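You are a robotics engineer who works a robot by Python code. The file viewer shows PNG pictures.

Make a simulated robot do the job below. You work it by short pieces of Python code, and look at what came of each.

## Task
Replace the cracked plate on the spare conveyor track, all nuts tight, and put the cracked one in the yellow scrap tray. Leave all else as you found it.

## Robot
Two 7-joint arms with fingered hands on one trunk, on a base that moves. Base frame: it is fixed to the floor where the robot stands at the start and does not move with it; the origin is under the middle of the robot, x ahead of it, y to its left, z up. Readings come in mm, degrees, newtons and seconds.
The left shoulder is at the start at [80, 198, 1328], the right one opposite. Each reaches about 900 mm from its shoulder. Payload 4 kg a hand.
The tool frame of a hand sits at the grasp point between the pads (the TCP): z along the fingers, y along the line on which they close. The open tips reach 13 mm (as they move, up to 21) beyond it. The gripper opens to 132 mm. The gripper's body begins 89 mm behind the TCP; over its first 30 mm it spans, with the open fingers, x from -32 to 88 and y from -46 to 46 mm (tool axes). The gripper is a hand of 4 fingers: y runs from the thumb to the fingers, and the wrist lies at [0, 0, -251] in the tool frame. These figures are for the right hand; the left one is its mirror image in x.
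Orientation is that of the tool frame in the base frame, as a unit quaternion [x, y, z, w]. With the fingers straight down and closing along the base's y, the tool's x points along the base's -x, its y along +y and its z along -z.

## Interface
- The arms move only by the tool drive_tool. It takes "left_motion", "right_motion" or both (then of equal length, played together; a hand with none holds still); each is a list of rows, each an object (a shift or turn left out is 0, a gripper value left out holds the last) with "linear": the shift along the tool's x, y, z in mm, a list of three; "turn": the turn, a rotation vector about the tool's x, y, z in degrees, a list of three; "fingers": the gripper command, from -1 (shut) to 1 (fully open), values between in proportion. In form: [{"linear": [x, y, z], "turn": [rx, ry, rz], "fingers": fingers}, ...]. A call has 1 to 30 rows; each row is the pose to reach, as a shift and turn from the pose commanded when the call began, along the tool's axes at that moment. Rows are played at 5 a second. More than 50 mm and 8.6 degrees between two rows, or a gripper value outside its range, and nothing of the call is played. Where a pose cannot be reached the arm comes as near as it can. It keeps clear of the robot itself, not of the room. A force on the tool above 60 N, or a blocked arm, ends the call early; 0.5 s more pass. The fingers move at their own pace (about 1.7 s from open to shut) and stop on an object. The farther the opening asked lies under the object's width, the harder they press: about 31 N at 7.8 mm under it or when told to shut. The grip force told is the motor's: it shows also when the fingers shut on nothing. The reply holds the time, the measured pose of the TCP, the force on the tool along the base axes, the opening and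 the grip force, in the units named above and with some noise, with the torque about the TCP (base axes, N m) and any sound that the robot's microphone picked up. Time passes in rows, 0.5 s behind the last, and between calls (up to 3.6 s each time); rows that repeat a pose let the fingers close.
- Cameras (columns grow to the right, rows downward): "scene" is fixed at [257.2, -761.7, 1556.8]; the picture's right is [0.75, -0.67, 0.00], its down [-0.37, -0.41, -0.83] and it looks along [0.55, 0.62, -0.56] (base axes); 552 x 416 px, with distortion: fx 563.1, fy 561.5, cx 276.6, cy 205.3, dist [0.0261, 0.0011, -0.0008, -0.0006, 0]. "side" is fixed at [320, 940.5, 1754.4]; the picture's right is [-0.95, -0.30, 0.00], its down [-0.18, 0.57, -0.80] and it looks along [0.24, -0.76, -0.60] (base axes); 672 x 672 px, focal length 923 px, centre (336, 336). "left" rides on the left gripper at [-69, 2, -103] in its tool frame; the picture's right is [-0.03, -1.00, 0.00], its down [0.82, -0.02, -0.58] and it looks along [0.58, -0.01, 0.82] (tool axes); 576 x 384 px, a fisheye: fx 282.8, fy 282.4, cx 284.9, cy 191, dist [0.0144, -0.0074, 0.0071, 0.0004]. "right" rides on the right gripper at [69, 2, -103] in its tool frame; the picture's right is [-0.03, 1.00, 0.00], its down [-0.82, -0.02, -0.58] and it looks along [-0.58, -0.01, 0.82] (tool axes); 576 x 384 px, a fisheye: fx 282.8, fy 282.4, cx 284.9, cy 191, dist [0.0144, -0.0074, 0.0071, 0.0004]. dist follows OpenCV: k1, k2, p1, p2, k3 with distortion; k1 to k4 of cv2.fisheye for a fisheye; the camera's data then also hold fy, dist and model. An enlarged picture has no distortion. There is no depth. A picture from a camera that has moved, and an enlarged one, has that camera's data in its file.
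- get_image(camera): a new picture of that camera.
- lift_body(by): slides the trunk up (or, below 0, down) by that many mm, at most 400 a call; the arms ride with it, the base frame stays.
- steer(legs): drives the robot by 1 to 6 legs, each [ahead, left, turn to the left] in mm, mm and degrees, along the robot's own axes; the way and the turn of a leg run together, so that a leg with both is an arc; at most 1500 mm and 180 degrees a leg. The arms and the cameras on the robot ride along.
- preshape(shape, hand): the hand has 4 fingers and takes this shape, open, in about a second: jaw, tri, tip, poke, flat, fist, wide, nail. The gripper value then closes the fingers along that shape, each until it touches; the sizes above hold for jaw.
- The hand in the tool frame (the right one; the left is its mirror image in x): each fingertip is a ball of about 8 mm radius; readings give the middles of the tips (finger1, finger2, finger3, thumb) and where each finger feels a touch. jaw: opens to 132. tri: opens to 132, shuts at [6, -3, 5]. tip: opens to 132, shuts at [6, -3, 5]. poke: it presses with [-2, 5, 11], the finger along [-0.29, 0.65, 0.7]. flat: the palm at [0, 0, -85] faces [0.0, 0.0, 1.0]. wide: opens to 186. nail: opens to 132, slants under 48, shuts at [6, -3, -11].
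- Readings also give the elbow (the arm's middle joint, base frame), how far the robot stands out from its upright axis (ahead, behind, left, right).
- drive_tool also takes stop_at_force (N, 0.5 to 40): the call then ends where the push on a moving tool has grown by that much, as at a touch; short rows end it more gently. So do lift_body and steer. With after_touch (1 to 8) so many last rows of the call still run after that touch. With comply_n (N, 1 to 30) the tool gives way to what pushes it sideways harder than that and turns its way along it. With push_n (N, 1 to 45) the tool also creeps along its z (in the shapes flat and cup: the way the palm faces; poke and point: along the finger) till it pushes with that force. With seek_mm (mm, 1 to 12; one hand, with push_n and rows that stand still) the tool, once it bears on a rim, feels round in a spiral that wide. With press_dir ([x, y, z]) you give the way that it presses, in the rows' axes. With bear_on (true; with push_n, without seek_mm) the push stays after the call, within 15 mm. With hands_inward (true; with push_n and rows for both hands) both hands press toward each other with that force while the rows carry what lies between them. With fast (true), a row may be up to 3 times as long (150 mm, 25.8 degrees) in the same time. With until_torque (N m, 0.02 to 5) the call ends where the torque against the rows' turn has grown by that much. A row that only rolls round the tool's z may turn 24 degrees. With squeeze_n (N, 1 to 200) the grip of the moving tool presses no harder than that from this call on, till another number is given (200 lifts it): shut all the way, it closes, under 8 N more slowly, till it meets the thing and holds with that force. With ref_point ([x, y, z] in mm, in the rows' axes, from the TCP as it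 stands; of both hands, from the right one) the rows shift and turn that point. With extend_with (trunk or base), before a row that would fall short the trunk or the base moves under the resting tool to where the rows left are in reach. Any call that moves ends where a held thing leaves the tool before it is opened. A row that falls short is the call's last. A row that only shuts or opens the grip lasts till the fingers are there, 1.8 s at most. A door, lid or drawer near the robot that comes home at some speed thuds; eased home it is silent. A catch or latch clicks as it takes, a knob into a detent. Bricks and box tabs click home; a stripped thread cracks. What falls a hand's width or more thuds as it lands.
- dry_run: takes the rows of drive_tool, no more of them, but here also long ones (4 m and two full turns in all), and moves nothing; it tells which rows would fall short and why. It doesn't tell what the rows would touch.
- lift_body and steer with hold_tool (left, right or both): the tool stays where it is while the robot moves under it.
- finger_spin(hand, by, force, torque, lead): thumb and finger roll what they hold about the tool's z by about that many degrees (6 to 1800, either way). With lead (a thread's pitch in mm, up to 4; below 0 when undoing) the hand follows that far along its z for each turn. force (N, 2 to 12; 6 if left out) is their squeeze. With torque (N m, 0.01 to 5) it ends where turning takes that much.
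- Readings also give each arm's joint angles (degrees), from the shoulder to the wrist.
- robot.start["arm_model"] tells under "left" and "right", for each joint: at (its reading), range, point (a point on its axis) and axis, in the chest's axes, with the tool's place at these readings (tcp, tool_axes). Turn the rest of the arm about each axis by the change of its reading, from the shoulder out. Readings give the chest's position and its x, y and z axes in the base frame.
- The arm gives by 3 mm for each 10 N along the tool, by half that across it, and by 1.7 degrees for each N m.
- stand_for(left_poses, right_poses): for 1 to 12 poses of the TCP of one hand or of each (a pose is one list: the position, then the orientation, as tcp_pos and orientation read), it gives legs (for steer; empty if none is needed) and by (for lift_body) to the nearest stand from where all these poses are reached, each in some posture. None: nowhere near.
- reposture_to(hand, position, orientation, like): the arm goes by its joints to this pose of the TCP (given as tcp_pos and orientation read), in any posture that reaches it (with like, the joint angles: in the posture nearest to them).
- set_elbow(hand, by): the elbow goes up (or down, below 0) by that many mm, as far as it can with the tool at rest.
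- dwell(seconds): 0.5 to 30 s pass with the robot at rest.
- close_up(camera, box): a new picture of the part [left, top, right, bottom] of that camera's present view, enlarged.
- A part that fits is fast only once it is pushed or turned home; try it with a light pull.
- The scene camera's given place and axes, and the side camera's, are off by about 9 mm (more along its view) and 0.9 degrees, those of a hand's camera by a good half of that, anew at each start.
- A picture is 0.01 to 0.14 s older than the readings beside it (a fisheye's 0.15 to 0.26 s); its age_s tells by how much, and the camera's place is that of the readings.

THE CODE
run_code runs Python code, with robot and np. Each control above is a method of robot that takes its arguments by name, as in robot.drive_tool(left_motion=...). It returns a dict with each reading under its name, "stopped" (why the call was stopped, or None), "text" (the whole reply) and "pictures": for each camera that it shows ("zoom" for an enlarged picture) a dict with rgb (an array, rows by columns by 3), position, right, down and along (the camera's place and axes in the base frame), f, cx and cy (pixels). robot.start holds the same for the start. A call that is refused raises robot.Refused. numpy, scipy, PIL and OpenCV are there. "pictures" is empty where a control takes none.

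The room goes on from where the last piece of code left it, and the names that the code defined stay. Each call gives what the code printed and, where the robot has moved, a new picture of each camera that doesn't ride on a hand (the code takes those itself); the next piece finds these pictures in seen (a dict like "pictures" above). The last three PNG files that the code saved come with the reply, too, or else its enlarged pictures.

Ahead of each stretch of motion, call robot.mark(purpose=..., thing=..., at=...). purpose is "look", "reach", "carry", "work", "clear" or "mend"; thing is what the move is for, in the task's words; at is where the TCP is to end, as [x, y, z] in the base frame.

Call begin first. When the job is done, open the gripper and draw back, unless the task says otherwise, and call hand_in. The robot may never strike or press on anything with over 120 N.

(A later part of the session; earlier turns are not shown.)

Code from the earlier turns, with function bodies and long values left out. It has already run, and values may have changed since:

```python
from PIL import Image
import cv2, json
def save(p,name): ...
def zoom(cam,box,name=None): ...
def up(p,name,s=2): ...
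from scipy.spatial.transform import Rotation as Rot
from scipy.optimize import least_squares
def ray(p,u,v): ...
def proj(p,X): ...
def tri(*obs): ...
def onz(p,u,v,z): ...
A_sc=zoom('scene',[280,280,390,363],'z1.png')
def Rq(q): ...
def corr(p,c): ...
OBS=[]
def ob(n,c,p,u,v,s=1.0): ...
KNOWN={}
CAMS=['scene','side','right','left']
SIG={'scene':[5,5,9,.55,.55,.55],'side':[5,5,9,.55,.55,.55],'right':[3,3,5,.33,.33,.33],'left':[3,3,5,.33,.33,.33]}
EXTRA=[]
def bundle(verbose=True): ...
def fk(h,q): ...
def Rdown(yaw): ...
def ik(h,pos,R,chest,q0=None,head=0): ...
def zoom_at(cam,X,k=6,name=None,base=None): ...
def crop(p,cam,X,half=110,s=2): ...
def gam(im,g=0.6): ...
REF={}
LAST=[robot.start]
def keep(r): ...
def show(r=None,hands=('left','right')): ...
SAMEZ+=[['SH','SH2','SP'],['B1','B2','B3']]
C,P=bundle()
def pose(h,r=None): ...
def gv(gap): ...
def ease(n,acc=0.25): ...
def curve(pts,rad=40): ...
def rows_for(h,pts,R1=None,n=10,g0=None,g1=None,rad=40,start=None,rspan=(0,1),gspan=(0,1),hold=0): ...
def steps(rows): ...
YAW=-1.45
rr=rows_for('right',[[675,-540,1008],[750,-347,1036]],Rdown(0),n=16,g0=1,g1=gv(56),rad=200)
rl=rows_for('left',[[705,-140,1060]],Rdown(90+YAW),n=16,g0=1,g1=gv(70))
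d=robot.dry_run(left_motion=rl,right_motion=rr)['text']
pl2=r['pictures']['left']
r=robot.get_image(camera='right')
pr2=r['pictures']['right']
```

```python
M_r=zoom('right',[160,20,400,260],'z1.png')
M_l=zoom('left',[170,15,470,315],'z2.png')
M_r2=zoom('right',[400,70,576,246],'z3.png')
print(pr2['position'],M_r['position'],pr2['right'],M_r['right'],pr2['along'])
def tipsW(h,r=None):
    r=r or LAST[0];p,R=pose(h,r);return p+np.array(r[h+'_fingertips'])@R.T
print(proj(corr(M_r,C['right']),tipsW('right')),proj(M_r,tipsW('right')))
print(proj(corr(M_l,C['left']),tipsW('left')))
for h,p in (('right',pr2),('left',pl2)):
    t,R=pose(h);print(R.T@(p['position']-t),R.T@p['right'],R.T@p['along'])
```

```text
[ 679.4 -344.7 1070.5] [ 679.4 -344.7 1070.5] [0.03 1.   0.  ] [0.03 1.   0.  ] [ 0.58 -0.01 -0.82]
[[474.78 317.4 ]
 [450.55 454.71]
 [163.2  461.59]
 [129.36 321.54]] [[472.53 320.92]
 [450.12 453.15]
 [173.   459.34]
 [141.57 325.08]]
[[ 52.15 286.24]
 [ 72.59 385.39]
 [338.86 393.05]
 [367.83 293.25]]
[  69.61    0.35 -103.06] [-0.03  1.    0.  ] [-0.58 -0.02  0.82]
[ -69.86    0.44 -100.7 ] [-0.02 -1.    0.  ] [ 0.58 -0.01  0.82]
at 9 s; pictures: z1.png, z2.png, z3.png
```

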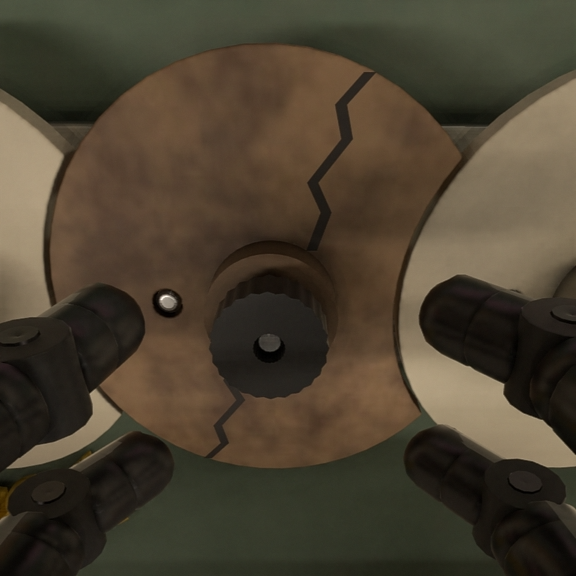

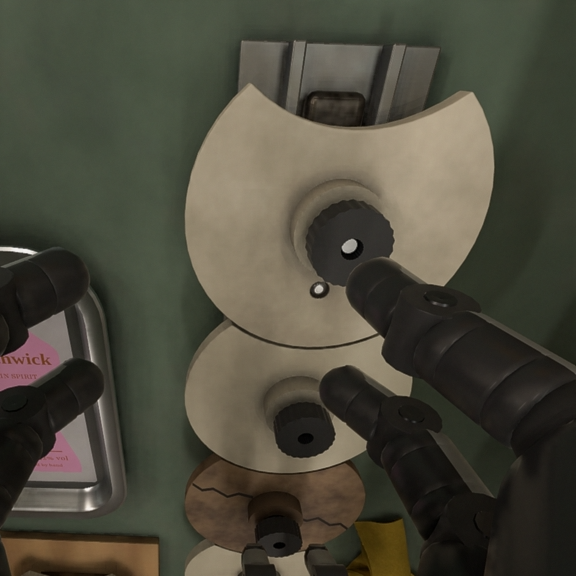

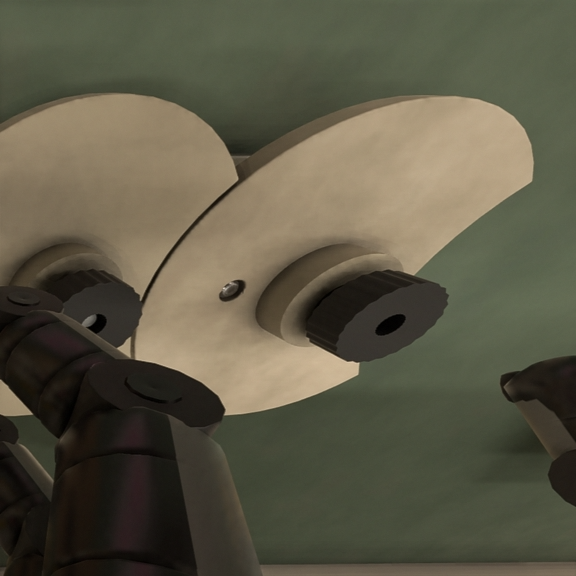

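```python
def unit(v): v=np.array(v,float); return v/np.linalg.norm(v)
MOUNT={}
for h,sx in (('right',1),('left',-1)):
    al=unit([-0.5775*sx,-0.014,0.8163]); ri=unit([-0.0245,sx*1.0,0]); ri=unit(ri-al*(ri@al)); dn=np.cross(al,ri)
    MOUNT[h]=dict(position=np.array([69.*sx,1.7,-103]),right=ri,down=dn,along=al)
print(MOUNT)
def intool(p,h):
    q=dict(p);q.update(MOUNT[h]);return q
def toolpose(p,h):
    B=np.stack([p['right'],p['down'],p['along']],1).astype(float);U,_,Vt=np.linalg.svd(B);B=U@Vt
    M=MOUNT[h];Bm=np.stack([M['right'],M['down'],M['along']],1);R=B@Bm.T
    return np.array(p['position'])-R@M['position'],R
TOBS=[] # cam, picture(in tool), X, u,v,s
def tob(h,p,X,u,v,s): TOBS.append((h,intool(p,h),np.array(X,float),u,v,s))
for X,(u,v) in zip([[18,34.9,5.2],[-17.8,34.9,5.2],[-17.8,-34.9,5.2],[18,-34.9,5.2]],[(455,312),(435,457),(143,463),(110,319)]): tob('right',M_r,X,u,v,2)
for X,(u,v) in zip([[-18,43.2,4.8],[18,43.2,4.8],[18,-43.2,4.8],[-18,-43.2,4.8]],[(57,281),(75,386),(348,392),(379,290)]): tob('left',M_l,X,u,v,2)
ob('N3','right',M_r,268.5,347);ob('P3','right',M_r,167,303);ob('H4b','right',M_r,66,153,2);ob('H3b','right',M_r,461,154,2);ob('H3a','right',M_r,419,411,2)
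ob('N4','right',pr2,195/2,318/2,0.7);ob('N2','right',M_r2,93.5,322.5,1.5);ob('N1','right',M_r2,390,325,1.5);ob('P1','right',M_r2,232,290,1.5);ob('H1b','right',M_r2,532,181,2);ob('H1a','right',M_r2,358,374,2)
ob('N1','left',M_l,352,249);ob('N2','left',M_l,305.5,438.5);ob('N3','left',M_l,280,545);ob('P1','left',M_l,319,290);ob('H1b','left',M_l,251,84,1.5);ob('H1a','left',M_l,468,94,1.5)
ob('SHUB','left',pl2,409/2,702/2,0.7)
ob('H3a','scene',A_sc,234,96,1.5);ob('H3b','scene',A_sc,49,208,1.5)
SAMEZ[0]+=['H3a','H3b']
def pkey(c,p): return (c,)+tuple(np.round(p['position'],1))
def bundle(verbose=True,only=None):
    names=sorted({o[0] for o in OBS if o[0] not in KNOWN})
    keys=sorted({pkey(o[1],o[2]) for o in OBS if o[1] in('left','right')})
    X0=[]
    for n in names:
        oo=[(o[2],o[3],o[4]) for o in OBS if o[0]==n]
        X0.append(P[n] if n in P else tri(*oo)[0] if len(oo)>1 else onz(*oo[0],900))
    nb=24+3*len(names)
    x0=np.concatenate([np.ravel([C[c] for c in CAMS]),np.ravel(X0),np.zeros(6*len(keys))])
    def un(x):
        C={c:x[6*i:6*i+6] for i,c in enumerate(CAMS)}
        P=dict(KNOWN);P.update({n:x[24+3*i:27+3*i] for i,n in enumerate(names)})
        E={k:x[nb+6*i:nb+6*i+6] for i,k in enumerate(keys)}
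        return C,P,E
    groups={}
    for i,o in enumerate(OBS): groups.setdefault(id(o[2]),[]).append(i)
    def f(x):
        C,P,E=un(x);ro=np.zeros((len(OBS),2));r=[]
        for g in groups.values():
            n,c,p=OBS[g[0]][:3]
            q=corr(p,C[c]+E.get(pkey(c,p),0))
            ro[g]=(proj(q,[P[OBS[i][0]] for i in g])-[OBS[i][3:5] for i in g])/np.array([OBS[i][5] for i in g])[:,None]
        r=list(ro.ravel())
        for h,p,X,u,v,s in TOBS: r+=list((proj(corr(p,C[h]),X)[0]-[u,v])/s)
        for c in CAMS: r+=list(C[c]/SIG[c])
        for k in keys: r+=list(E[k]/[.8,.8,.8,.12,.12,.12])
        for g in SAMEZ:
            z=np.array([P[n][2] for n in g]); r+=list((z-z.mean())/0.2)
        for e in EXTRA: r+=list(np.atleast_1d(e(P)))
        return np.array(r)
    s=least_squares(f,x0,loss='soft_l1',f_scale=2,max_nfev=30)
    C2,P2,E=un(s.x)
    sd=np.sqrt(np.diag(np.linalg.inv(s.jac.T@s.jac)))
    if verbose:
        for i,c in enumerate(CAMS): print(c,C2[c],sd[6*i:6*i+6])
        for i,n in enumerate(names):
            if only is None or n in only: print(n,P2[n],sd[24+3*i:27+3*i])
        for k in keys: print(k[0],np.array(k[1:]),E[k])
        r=f(s.x)
        for i,o in enumerate(OBS):
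            if np.abs(r[2*i:2*i+2]).max()>2: print('big',o[0],o[1],r[2*i:2*i+2]*o[5])
        print('tips',r[2*len(OBS):2*len(OBS)+2*len(TOBS)])
    return C2,P2,E
SIG['scene'][2]=20;SIG['side'][2]=20;SIG['right']=[4,4,6,.4,.4,.4];SIG['left']=[4,4,6,.4,.4,.4]
MAIN=['N1','N2','N3','N4','P1','P2','P3','P4','H3a','H3b','H1a','H1b','SHUB','SH','SH2','SP','T1','T2','T3','T4','S2','B1','R1']
C,P,E=bundle(only=MAIN)
def campic(p,h): return corr(p,C[h]+E.get(pkey(h,p),0))
def in_tool(X,p,h):
    t,R=toolpose(corr(p,E.get(pkey(h,p),np.zeros(6))),h); return R.T@(np.array(X)-t)
print('nut top in right tool',in_tool(P['N3'],M_r,'right'),toolpose(M_r,'right')[0])
```

```text
{'right': {'position': array([  69. ,    1.7, -103. ]), 'right': array([-0.02,  1.  , -0.  ]), 'down': array([-0.82, -0.02, -0.58]), 'along': array([-0.58, -0.01,  0.82])}, 'left': {'position': array([ -69. ,    1.7, -103. ]), 'right': array([-0.02, -1.  ,  0.  ]), 'down': array([ 0.82, -0.02, -0.58]), 'along': array([ 0.58, -0.01,  0.82])}}
scene [  4.84  -3.46 -30.41   0.25  -0.03  -0.82] [3.68 3.33 2.59 0.19 0.2  0.17]
side [-6.08 -1.72 14.97 -0.15  0.13  0.29] [2.88 2.06 3.41 0.08 0.11 0.1 ]
right [ 2.6  -0.22  6.85  0.08  0.38  0.07] [0.37 0.42 0.66 0.15 0.12 0.11]
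left [-2.36 -3.21  7.71  0.05 -0.25 -0.23] [0.5  0.46 0.69 0.15 0.15 0.15]
B1 [ 652.04 -476.64  857.97] [0.84 0.88 0.87]
H1a [802.05 -82.82 898.32] [0.83 0.86 0.82]
H1b [717.52 -80.11 898.39] [0.7  0.81 0.8 ]
H3a [ 796.55 -298.96  898.4 ] [0.95 0.87 0.82]
H3b [ 711.55 -296.44  898.4 ] [0.73 0.78 0.82]
N1 [ 758.92 -133.67  928.86] [0.68 0.76 0.8 ]
N2 [ 755.83 -241.76  928.89] [0.65 0.72 0.77]
N3 [ 753.35 -350.12  928.71] [0.68 0.72 0.78]
N4 [ 750.5  -458.2   928.87] [0.77 0.85 0.81]
P1 [ 757.88 -166.96  898.38] [0.72 0.78 0.81]
P2 [ 754.88 -275.34  898.41] [0.81 0.79 0.81]
P3 [ 752.61 -383.4   898.45] [0.76 0.77 0.81]
P4 [ 749.86 -491.58  898.41] [0.95 0.92 0.82]
R1 [715.67 -65.74 855.64] [0.88 1.11 1.13]
S2 [ 843.06 -370.35 1018.73] [1.27 1.37 1.31]
SH [ 603.37 -511.25  880.4 ] [0.76 0.75 0.8 ]
SH2 [ 518.61 -506.3   880.45] [0.75 0.75 0.8 ]
SHUB [ 557.85 -561.39  892.83] [0.81 0.77 0.85]
SP [ 556.15 -594.18  880.42] [1.04 0.92 0.83]
T1 [711.42 353.32 882.18] [1.62 1.98 1.46]
T2 [708.19 168.77 882.2 ] [1.46 1.86 1.46]
T3 [891.57 165.4  882.18] [1.76 1.94 1.46]
T4 [896.51 348.53 882.19] [1.94 2.05 1.46]
left [ 528.3  -34.4 1094.3] [-0.13  0.   -0.01 -0.   -0.04 -0.01]
left [ 694.7 -277.8 1095.4] [ 0.32 -0.02 -0.12  0.02  0.03  0.01]
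left [ 704.6  -71.1 1091.2] [-0.33  0.69 -0.66 -0.05 -0.01  0.  ]
right [ 282.3 -393.7 1095.9] [-0.36  0.36  0.92 -0.02 -0.09  0.06]
right [ 447.5 -635.9 1095.6] [-0.46 -0.48 -0.14 -0.    0.05  0.04]
right [ 679.4 -344.7 1070.5] [ 1.21 -0.56  0.03  0.03  0.08 -0.1 ]
tips [ 1.16  1.05  0.54 -1.23 -0.75 -1.18 -1.01  1.5  -0.09  0.34  1.34 -0.63 -0.23 -0.5  -0.64 -0.05]
nut top in right tool [-5.68 -5.41 38.25] [ 748.21 -346.2   967.37]
at 9 s; pictures: none, as the robot has not moved
```

```python
def rel_rows(lin,turn=(0,0,0),n=6,g0=None,g1=None,hold=0,lead_xy=1.0):
    rows=[]
    for s in ease(n):
        sx=min(1,s/lead_xy)
        row={'linear':[round(lin[0]*sx,2),round(lin[1]*sx,2),round(lin[2]*s,2)],'turn':[round(float(t*s),2) for t in turn]}
        if g1 is not None: row['fingers']=round(float(g1 if g0 is None else g0+(g1-g0)*s),3)
        rows.append(row)
    return rows+[dict(rows[-1]) for _ in range(hold)]
robot.mark(purpose='reach',thing='nut of the cracked plate',at=[753.5,-350.3,928])
r=keep(robot.drive_tool(right_motion=rel_rows([-5.7,-5.4,39.0],n=7,g0=gv(56),g1=gv(36),lead_xy=0.6)));show(hands=['right'])
N_r=zoom('right',[180,80,380,280],'z1.png')
N_sc=zoom('scene',[285,280,377,349],'z2.png')
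N_l=zoom('left',[285,270,385,370],'z3.png')
print(toolpose(N_r,'right')[0],proj(corr(intool(N_r,'right'),C['right']),[[0,0,-0.7]]))
```

```text
t 10.9 stopped None base [166.5, -238.1, -0.2] chest [169.5, -240.1, 1264.6]
  right [753.6, -349.5, 927.5] rpy [0.23 0.11 0.11] F [0.3, -1.1, 0.2] T [0.01, 0.01, 0.0] gap 35.3 grip 0.1
    q [-10.2, 19.1, 48.0, 49.7, 110.6, 158.9, 30.2] elbow [466.9, -401.0, 1073.5] tips [[18.1, 26.8, 5.4], [-17.7, 25.8, 5.7], [-17.9, -26.4, 5.8], [17.9, -26.4, 4.9]]
  extra {"right joints allow a turn about the tool's z of": [140.0, -220.0]}
[ 751.65 -349.1   927.39] [[281.49 307.23]]
at 11 s; pictures: scene, side, z1.png, z2.png, z3.png
```

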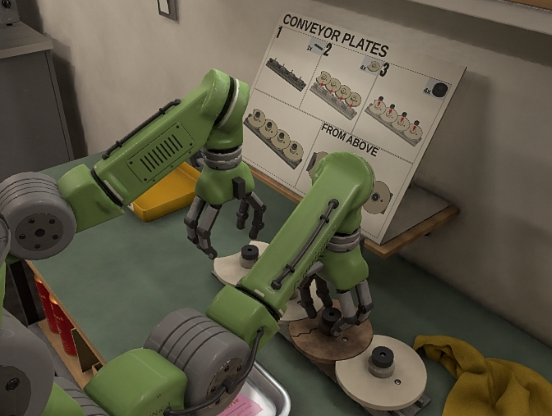

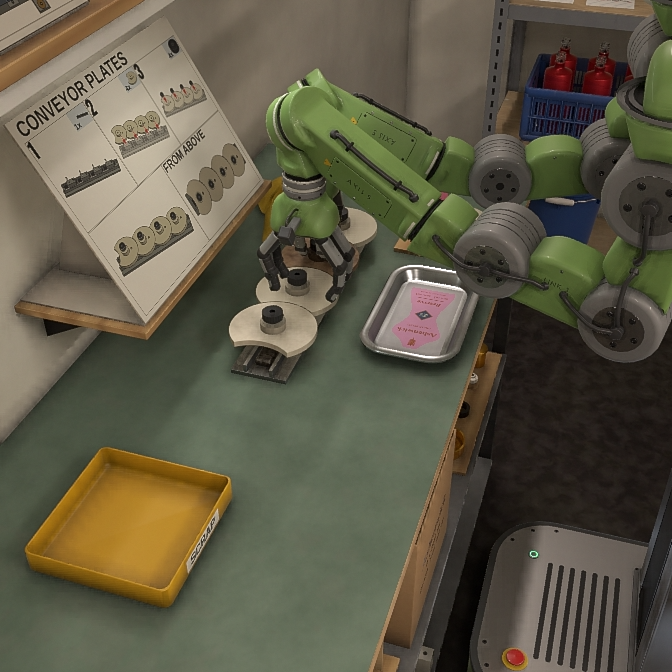

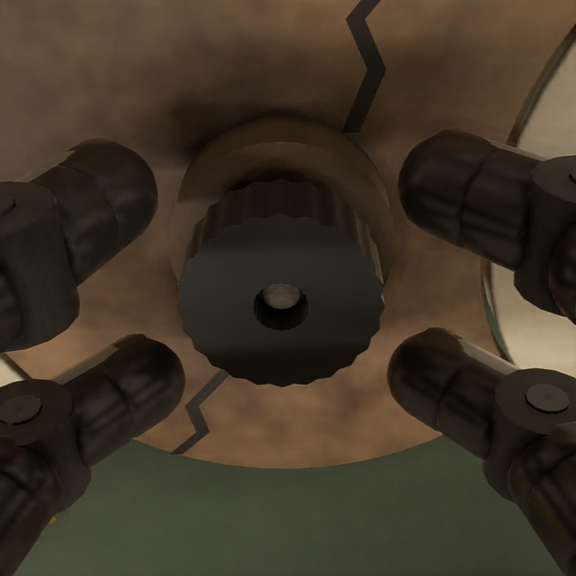

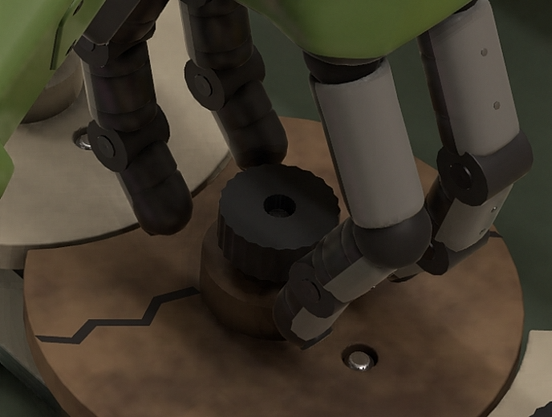

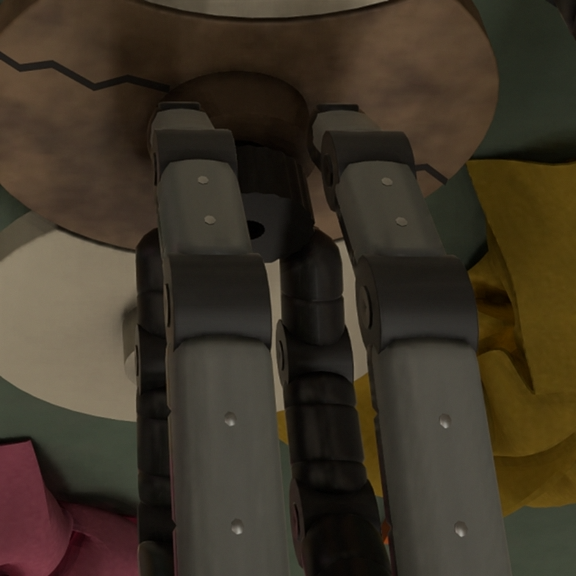

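```python
robot.mark(purpose='work',thing='nut of the cracked plate',at=[753.5,-350,928])
r=keep(robot.drive_tool(right_motion=[{'fingers':-1},{'fingers':-1}]));show(hands=['right'])
if np.linalg.norm(r['right_contact_force'])<15:
    r=keep(robot.drive_tool(right_motion=[{'turn':[0,0,-2]},{'turn':[0,0,-4]},{'turn':[0,0,-6]}],until_torque=1.2));show(hands=['right'])
print(r['text'])
O_r=zoom('right',[180,80,380,280],'z1.png')
```

```text
t 12.6 stopped None base [166.5, -238.1, -0.2] chest [171.1, -241.0, 1264.5]
  right [752.7, -347.5, 926.5] rpy [0.23 0.23 0.12] F [-0.3, 2.4, -0.2] T [0.01, 0.04, 0.01] gap 6.8 grip 26.9
    q [-10.2, 19.2, 47.8, 49.8, 110.7, 158.8, 30.3] elbow [464.8, -399.9, 1074.7] tips [[17.4, 10.0, 4.1], [-18.1, 6.2, 3.3], [-18.5, -7.4, 4.5], [19.3, -7.3, 2.6]]
  extra {'left_mean force': [-0.14, -0.1, -0.12], 'right_mean force': [-0.07, 0.63, 0.15], 'right_touch': [[15.1, 7.2, 4.2], [-15.2, 3.9, 4.7], [-14.7, -6.0, 4.2], [15.2, -5.6, 3.5]], "right joints allow a turn about the tool's z of": [140.0, -220.0]}
t 13.9 stopped None base [166.5, -238.1, -0.2] chest [170.9, -238.7, 1268.6]
  right [753.4, -346.3, 924.7] rpy [0.24 0.1  6.31] F [-2.1, 6.0, -0.2] T [0.04, 0.05, -0.04] gap 6.1 grip 31.4
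    q [-10.4, 18.1, 50.5, 46.8, 114.4, 154.6, 28.0] elbow [463.3, -398.3, 1079.2] tips [[18.0, 8.7, 4.2], [-17.5, 2.7, 2.4], [-17.0, -1.4, 1.0], [20.6, -6.2, 2.3]]
  extra {'right_touch': [[15.1, 5.8, 3.3], [-15.0, 0.9, 3.8], [-14.3, -0.9, 1.9], [17.0, -4.6, 1.4]], "right joints allow a turn about the tool's z of": [150.0, -220.0]}
t: 13.9
left_tcp_pos: [703.0, -139.0, 990.1]
left_orientation: [-0.699, 0.715, -0.001, 0.0]
left_contact_force: [-0.5, 0.0, 0.0]
left_ft_torque: [0.0, 0.03, -0.03]
left_finger_gap: 69.5
left_grasp_force: 0.0
left_shape: jaw
left_fingertips: [[-17.9, 43.3, 4.4], [17.3, 43.4, 4.2], [18.6, -43.3, 5.5], [-18.5, -43.0, 4.3]]
left_joint angles: [-11.8, 2.3, 85.7, 30.3, 105.5, 164.1, -63.6]
left_elbow: [421.0, -80.0, 1129.5]
right_tcp_pos: [753.4, -346.3, 924.7]
right_orientation: [-0.055, 0.998, 0.002, -0.001]
right_contact_force: [-2.1, 6.0, -0.2]
right_ft_torque: [0.04, 0.05, -0.04]
right_finger_gap: 6.1
right_grasp_force: 31.4
right_shape: tip
right_fingertips: [[18.0, 8.7, 4.2], [-17.5, 2.7, 2.4], [-17.0, -1.4, 1.0], [20.6, -6.2, 2.3]]
right_touch: [[15.1, 5.8, 3.3], [-15.0, 0.9, 3.8], [-14.3, -0.9, 1.9], [17.0, -4.6, 1.4]]
right_joint angles: [-10.4, 18.1, 50.5, 46.8, 114.4, 154.6, 28.0]
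right_elbow: [463.3, -398.3, 1079.2]
right joints allow a turn about the tool's z of: [150.0, -220.0]
trunk travel left (down, up): [-675.0, 165.0]
robot x, y, heading: [166.5, -238.1, -0.2]
stands out: [649.0, 275.0, 280.0, 275.0]
chest position: [170.9, -238.7, 1268.6]
chest axes: [[1.0, -0.0072, -0.0036], [0.0072, 1.0, -0.0011], [0.0036, 0.0011, 1.0]]
at 14 s; pictures: scene, side, z1.png
```

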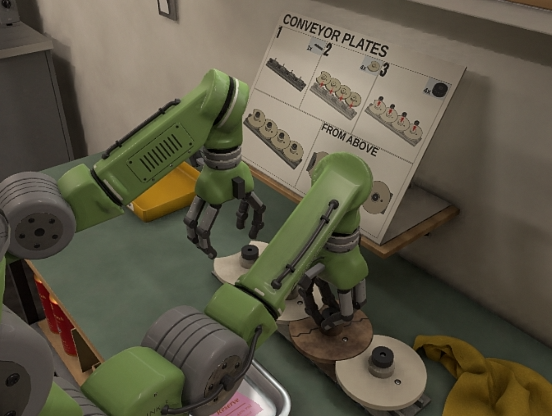

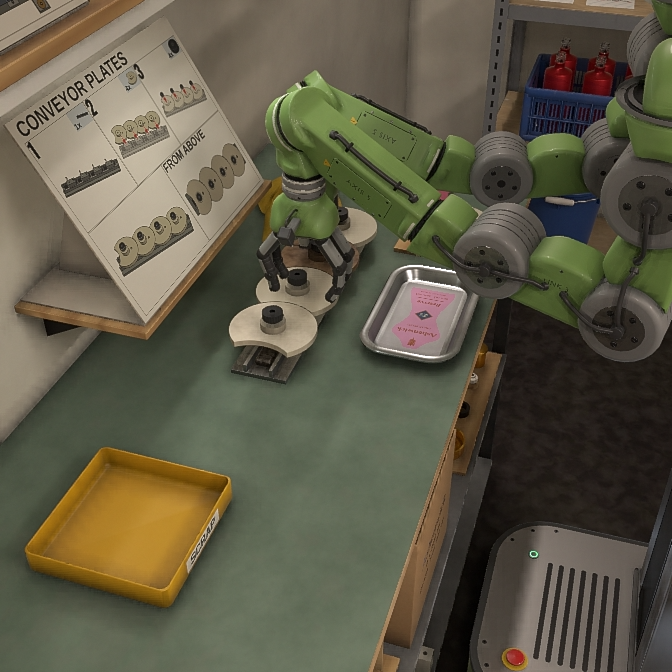

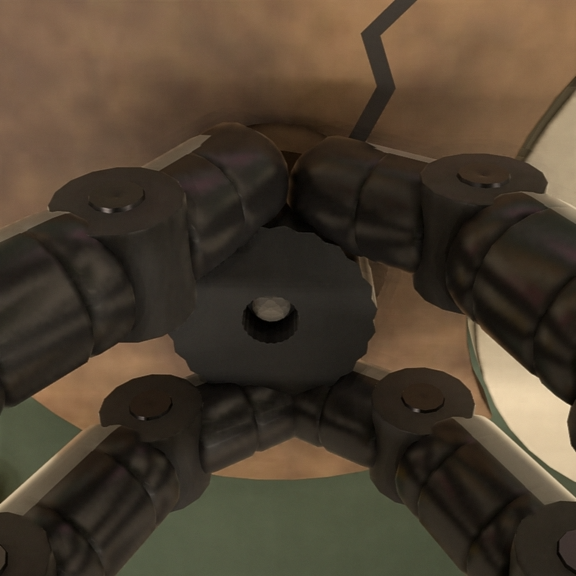

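```python
def polar(p,cen,rs,ths):
    X=np.array([[cen[0]+r*np.cos(t),cen[1]+r*np.sin(t),cen[2]] for r in rs for t in ths])
    uv=proj(p,X).reshape(len(rs),len(ths),2).astype(np.float32)
    return cv2.remap(np.asarray(p['rgb']).astype(np.uint8),uv[...,0],uv[...,1],cv2.INTER_CUBIC)
def nut_in_tool(p,u,v,dia_px):
    q=corr(intool(p,'right'),C['right']);o,d=ray(q,u,v)
    depth=q['f']*32.0/dia_px
    return q,o+d*depth/(d@q['along'])
ths=np.radians(np.arange(0,360,0.25));rs=np.arange(11,21,0.05)
out=[]
for p,u,v,w in ((N_r,280.5,306,205),(O_r,270.5,318,209)):
    q,c=nut_in_tool(p,u,v,w);print(c,p['f'])
    out.append(gam(polar(q,c,rs,ths),0.5))
Image.fromarray(np.vstack(out)).save('z1.png')
Q_sc=zoom('scene',[285,280,377,349],'z2.png')
```

```text
[ 0.71 -0.12 -1.4 ] 740.1
[ 0.48 -1.6  -4.29] 740.1
at 14 s; pictures: z1.png, z2.png
```

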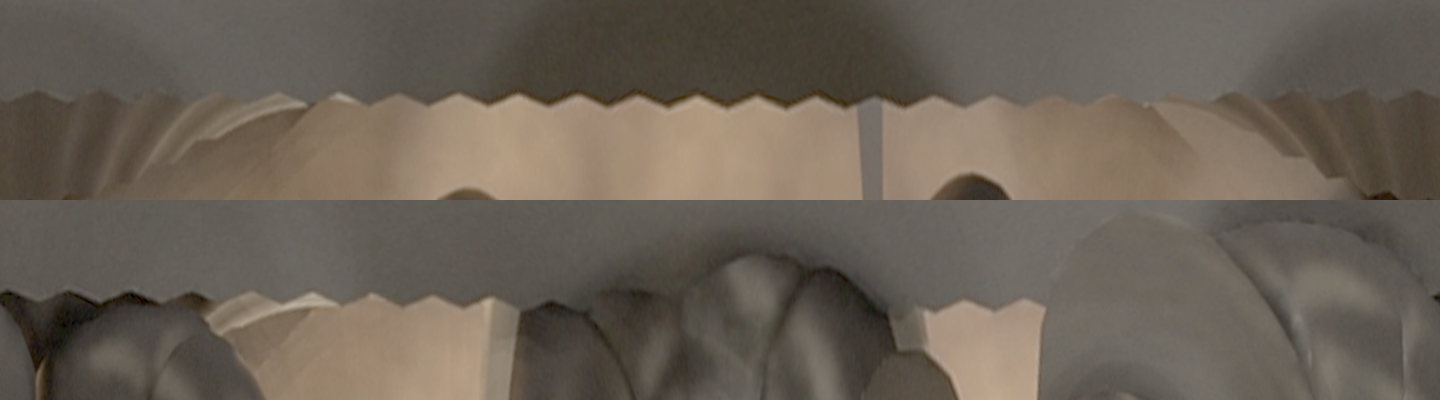

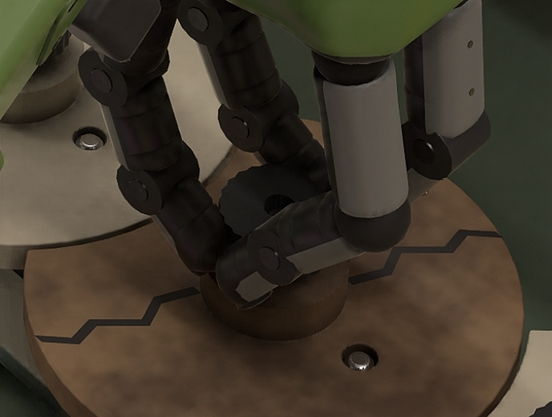

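```python
a=gam(crop(N_sc,'scene',P['N3'],half=85,s=4),0.5);b=gam(crop(Q_sc,'scene',P['N3'],half=85,s=4),0.5)
Image.fromarray(np.hstack([a,b])).save('z1.png')
out=[]
for p in (REF['scene','N3'],N_sc,Q_sc):
    out.append(gam(polar(corr(p,C['scene']),P['N3'],rs,ths),0.5))
Image.fromarray(np.vstack(out)).save('z2.png')
Image.fromarray(cv2.resize(gam(O_r['rgb'],0.5),None,fx=2,fy=2,interpolation=cv2.INTER_CUBIC)).save('z3.png')
```

```text
at 14 s; pictures: z1.png, z2.png, z3.png
```

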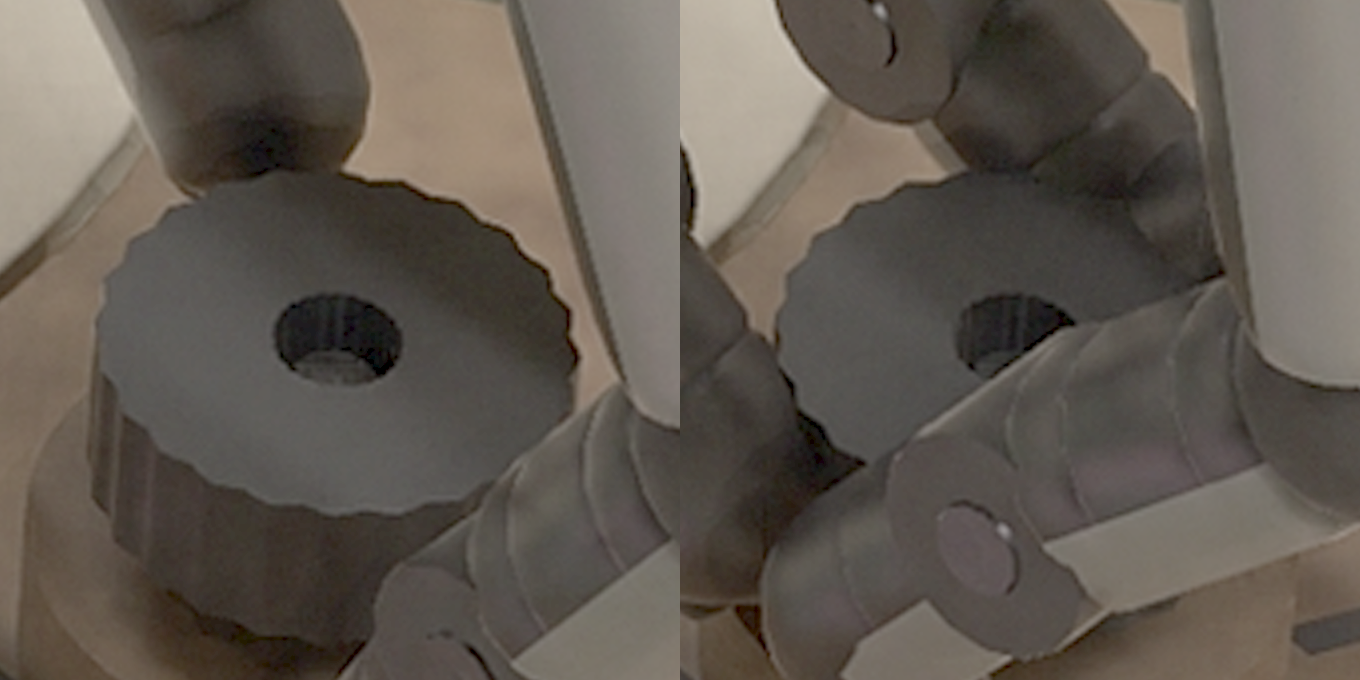

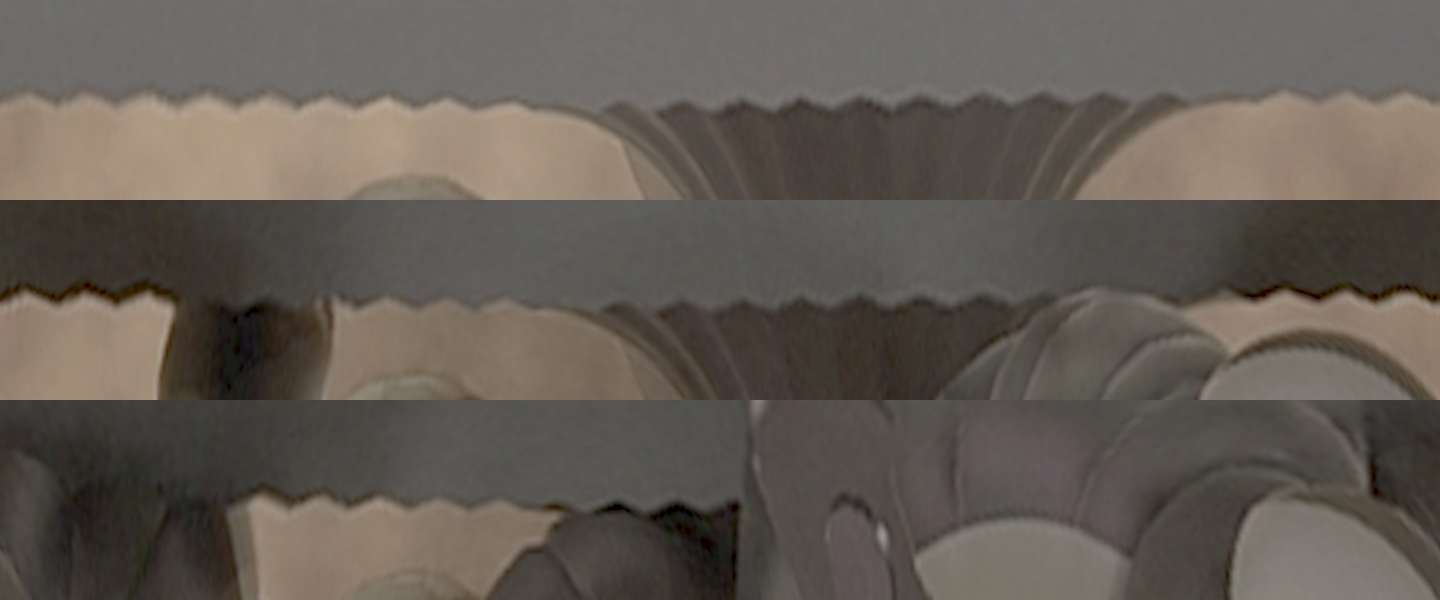

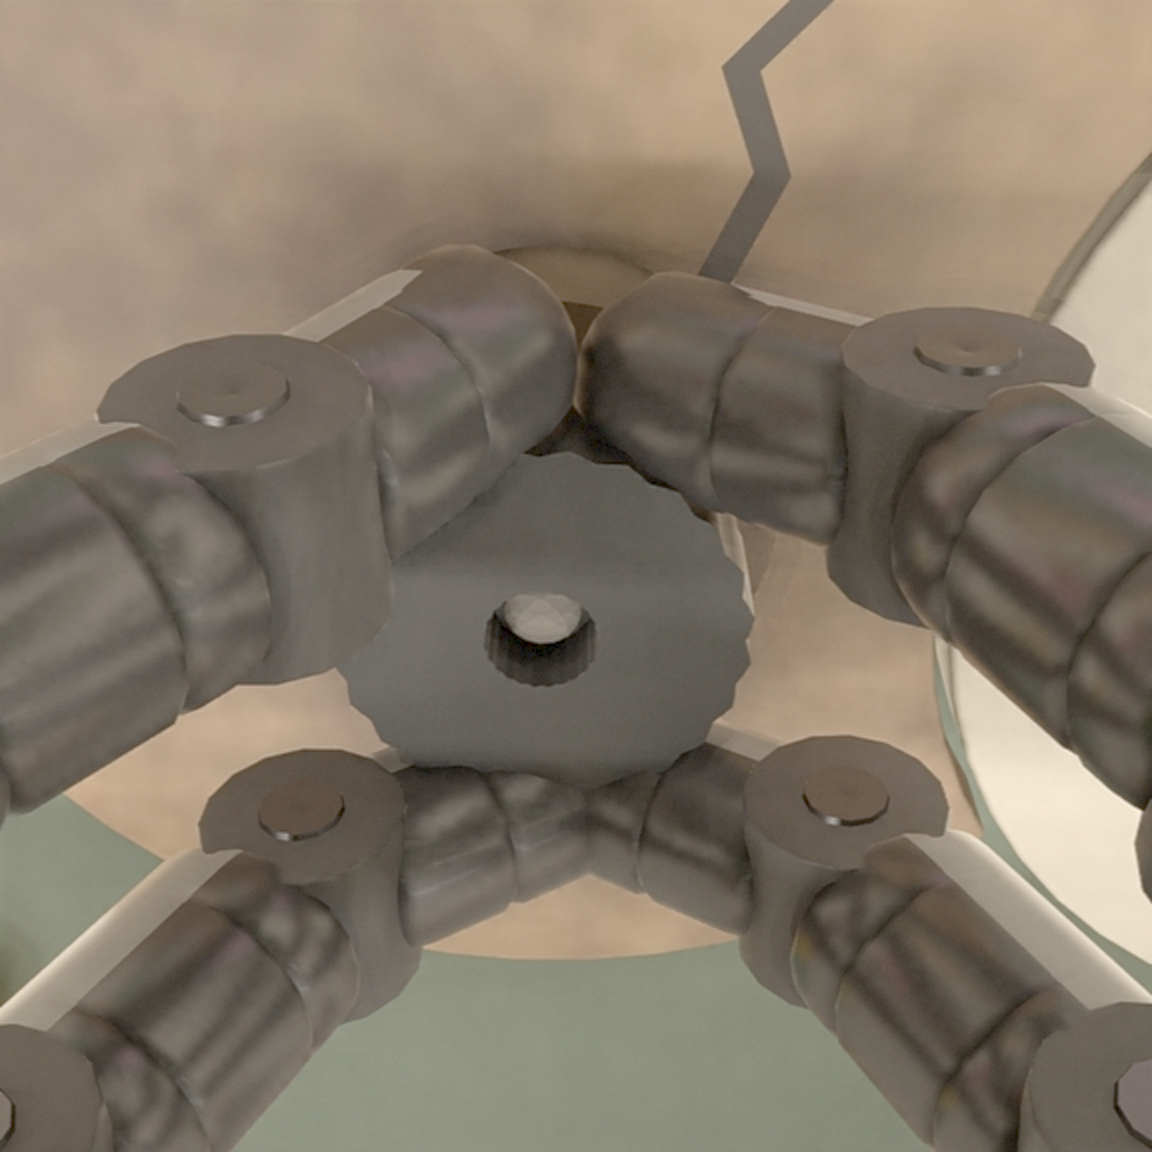

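```python
def Rz3(a): return Rot.from_euler('z',a,degrees=True).as_matrix()
def orbit(c0,c1,ang,n,dz=0,g0=None,g1=None,acc=0.2,span=(0,1)):
    # c0: axis point in the tool frame now; c1: where it shall be at the end; ang about tool z
    rows=[];c0=np.array([c0[0],c0[1],0.]);c1=np.array([c1[0],c1[1],0.])
    for s in ease(n,acc):
        sc=np.clip((s-span[0])/(span[1]-span[0]),0,1)
        lin=c0-Rz3(ang*s)@(c0+(c1-c0)*sc)+[0,0,dz*s]
        row={'linear':[round(float(x),2) for x in lin],'turn':[0,0,round(float(ang*s),2)]}
        if g1 is not None: row['fingers']=round(float(g1 if g0 is None else g0+(g1-g0)*s),3)
        rows.append(row)
    return rows
robot.mark(purpose='mend',thing='nut of the cracked plate',at=[745,-365,928])
rows=[{'fingers':gv(48)}]+orbit((0.5,-0.5),(18,0),121,12,dz=-1.0,g1=gv(48))
print(steps([dict({'linear':[0,0,0],'turn':[0,0,0]},**x) for x in rows]))
r=keep(robot.drive_tool(right_motion=rows,fast=True));show(hands=['right'])
R_r=zoom('right',[180,60,380,260],'z1.png')
print(toolpose(R_r,'right')[0],proj(corr(intool(R_r,'right'),C['right']),[[18,0,-1]]))
```

```text
(np.float64(3.7), np.float64(12.2))
t 18.4 stopped None base [166.5, -238.1, -0.2] chest [170.5, -239.8, 1268.3]
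  right [746.1, -368.2, 928.3] rpy [   0.1    -0.06 -115.07] F [-0.6, -0.1, -1.5] T [0.0, -0.01, 0.02] gap 48.9 grip 0.1
    q [-8.5, 17.4, 46.8, 54.3, 104.5, 165.2, 137.7] elbow [460.7, -411.9, 1065.6] tips [[18.0, 32.0, 5.6], [-18.7, 32.4, 5.2], [-17.5, -31.4, 5.6], [18.1, -32.9, 4.8]]
  extra {"right joints allow a turn about the tool's z of": [30.0, -340.0]}
[ 747.78 -366.32  927.35] [[277.31 267.7 ]]
at 18 s; pictures: scene, side, z1.png
```

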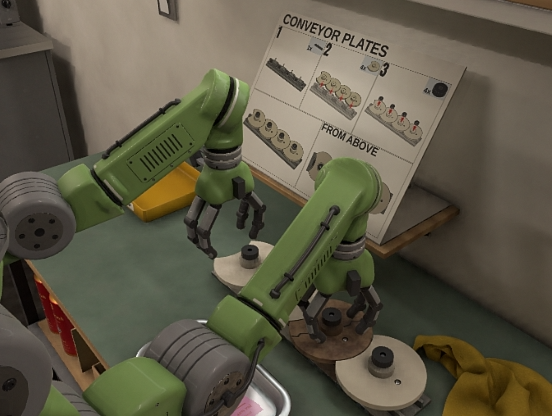

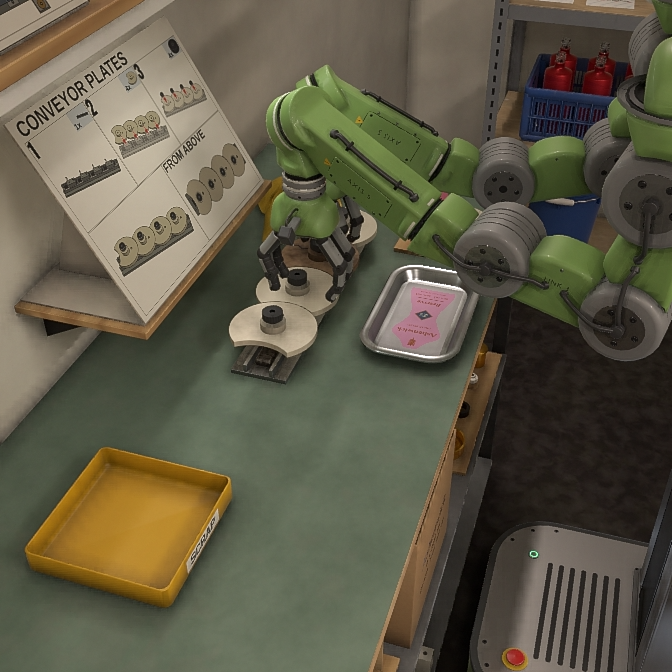

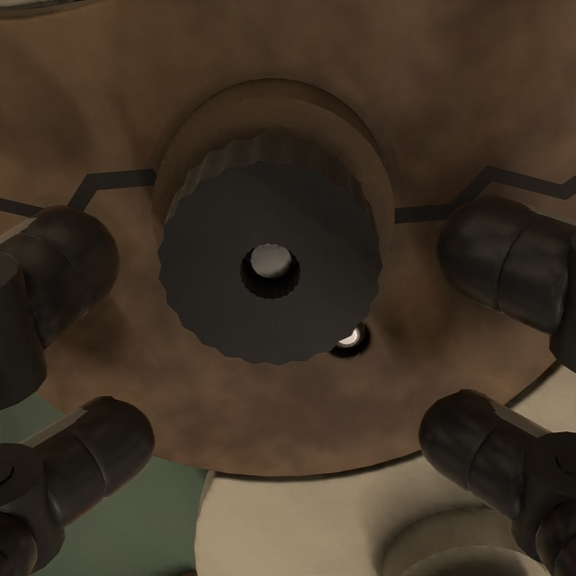

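```python
q,c=nut_in_tool(R_r,270.5,270,223);print(c)
robot.mark(purpose='work',thing='nut of the cracked plate',at=[746,-367,928])
r=keep(robot.drive_tool(right_motion=[{'linear':[0,-0.9,0],'fingers':gv(38)},{'linear':[0,-0.9,0],'fingers':gv(21)},{'linear':[0,-0.9,0],'fingers':gv(21)}]));show(hands=['right'])
if np.linalg.norm(r['right_contact_force'])<12:
    r=keep(robot.drive_tool(right_motion=orbit((18,0),(18,0),-12,4),until_torque=1.2));show(hands=['right'])
S_r=zoom('right',[180,60,380,260],'z1.png')
S_sc=zoom('scene',[285,280,377,349],'z2.png')
out=[]
for p in (REF['scene','N3'],S_sc):
    out.append(gam(polar(corr(p,C['scene']),P['N3'],rs,ths),0.5))
Image.fromarray(np.vstack(out)).save('z3.png')
```

```text
[18.67 -0.9  -3.05]
t 20.7 stopped None base [166.5, -238.1, -0.2] chest [170.2, -240.0, 1268.3]
  right [744.6, -366.9, 928.5] rpy [   0.1    -0.06 -114.91] F [-2.2, -1.8, -0.4] T [-0.04, 0.02, -0.01] gap 23.9 grip 16.7
    q [-8.6, 16.9, 47.6, 53.9, 104.4, 165.2, 137.5] elbow [458.5, -408.1, 1067.5] tips [[18.3, 20.4, 3.4], [-17.2, 6.0, -0.4], [-18.5, -4.3, -1.2], [18.0, -19.9, 5.7]]
  extra {'left_mean force': [0.13, 0.06, -0.23], 'right_mean force': [-1.46, -1.13, -0.02], 'right_touch': [[19.9, 15.3, 3.6], None, None, [18.9, -15.7, 4.9]], "right joints allow a turn about the tool's z of": [30.0, -340.0]}
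t 22.2 stopped None base [166.5, -238.1, -0.2] chest [170.5, -239.7, 1268.3]
  right [747.8, -367.1, 929.6] rpy [  -0.39   -0.13 -103.23] F [0.1, 0.1, 0.3] T [-0.03, 0.0, -0.03] gap 22.9 grip 5.8
    q [-8.4, 17.5, 48.7, 51.3, 106.9, 162.6, 128.1] elbow [461.0, -407.4, 1074.0] tips [[18.0, 20.6, 4.5], [-18.1, 9.3, 1.4], [-18.1, -7.7, 1.8], [18.9, -21.1, 4.8]]
  extra {'right_touch': [[17.3, 17.0, 4.9], None, None, [19.9, -16.5, 4.4]], "right joints allow a turn about the tool's z of": [40.0, -330.0]}
at 22 s; pictures: scene, side, z1.png, z2.png, z3.png
```

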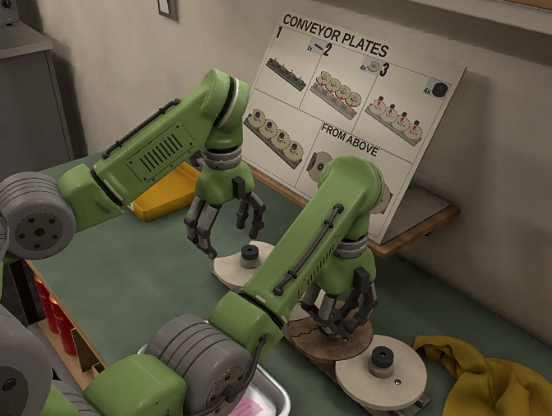

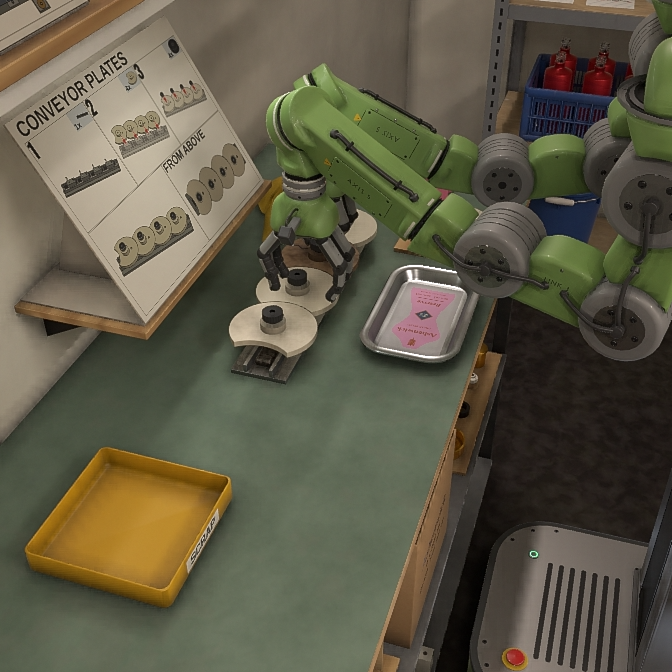

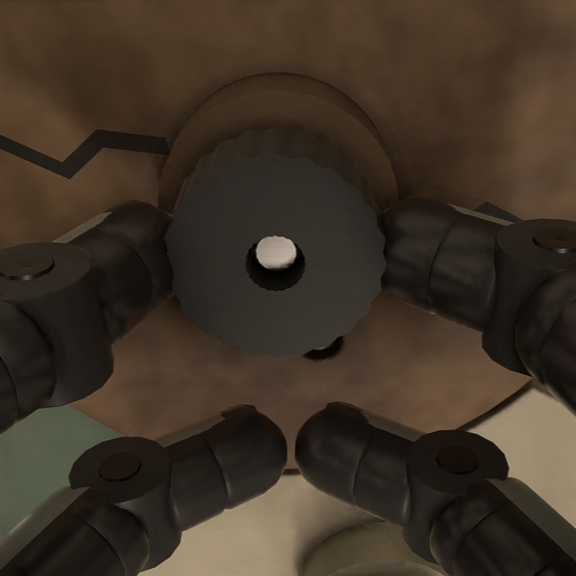

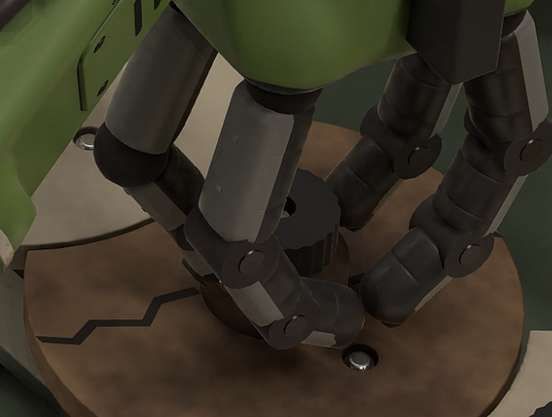

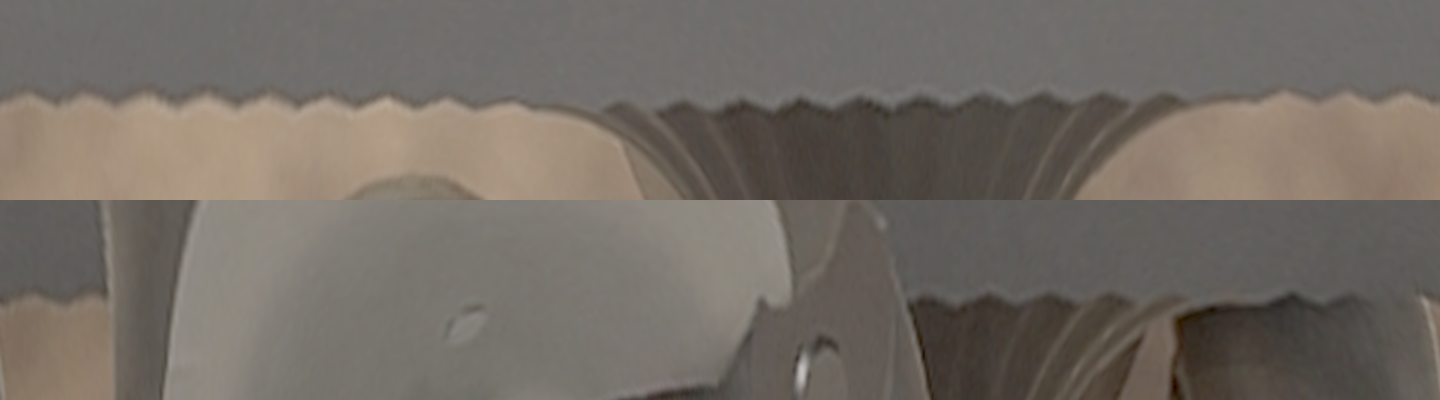

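```python
r=keep(robot.drive_tool(right_motion=[{'fingers':-1}]+orbit((18,0),(18,0),-20,6),until_torque=1.2));show(hands=['right'])
T_r=zoom('right',[180,60,380,260],'z1.png')
T_sc=zoom('scene',[285,280,377,349],'z2.png')
out=[]
for p in (REF['scene','N3'],S_sc,T_sc):
    out.append(gam(polar(corr(p,C['scene']),P['N3'],rs,ths),0.5))
Image.fromarray(np.vstack(out)).save('z3.png')
```

```text
t 24.0 stopped None base [166.5, -238.1, -0.2] chest [170.6, -238.9, 1272.2]
  right [753.3, -368.7, 928.4] rpy [ -0.1   -0.24 -83.19] F [0.1, -0.6, -0.1] T [0.01, -0.01, -0.06] gap 20.5 grip 30.8
    q [-8.3, 17.6, 50.6, 47.4, 113.5, 155.2, 114.7] elbow [464.8, -408.0, 1083.0] tips [[17.9, 20.0, 4.9], [-18.4, 6.5, 0.2], [-18.1, -4.1, 0.6], [18.3, -19.6, 4.9]]
  extra {'right_touch': [[17.9, 16.3, 5.1], None, None, [19.6, -15.5, 5.2]], "right joints allow a turn about the tool's z of": [60.0, -310.0]}
at 24 s; pictures: scene, side, z1.png, z2.png, z3.png
```

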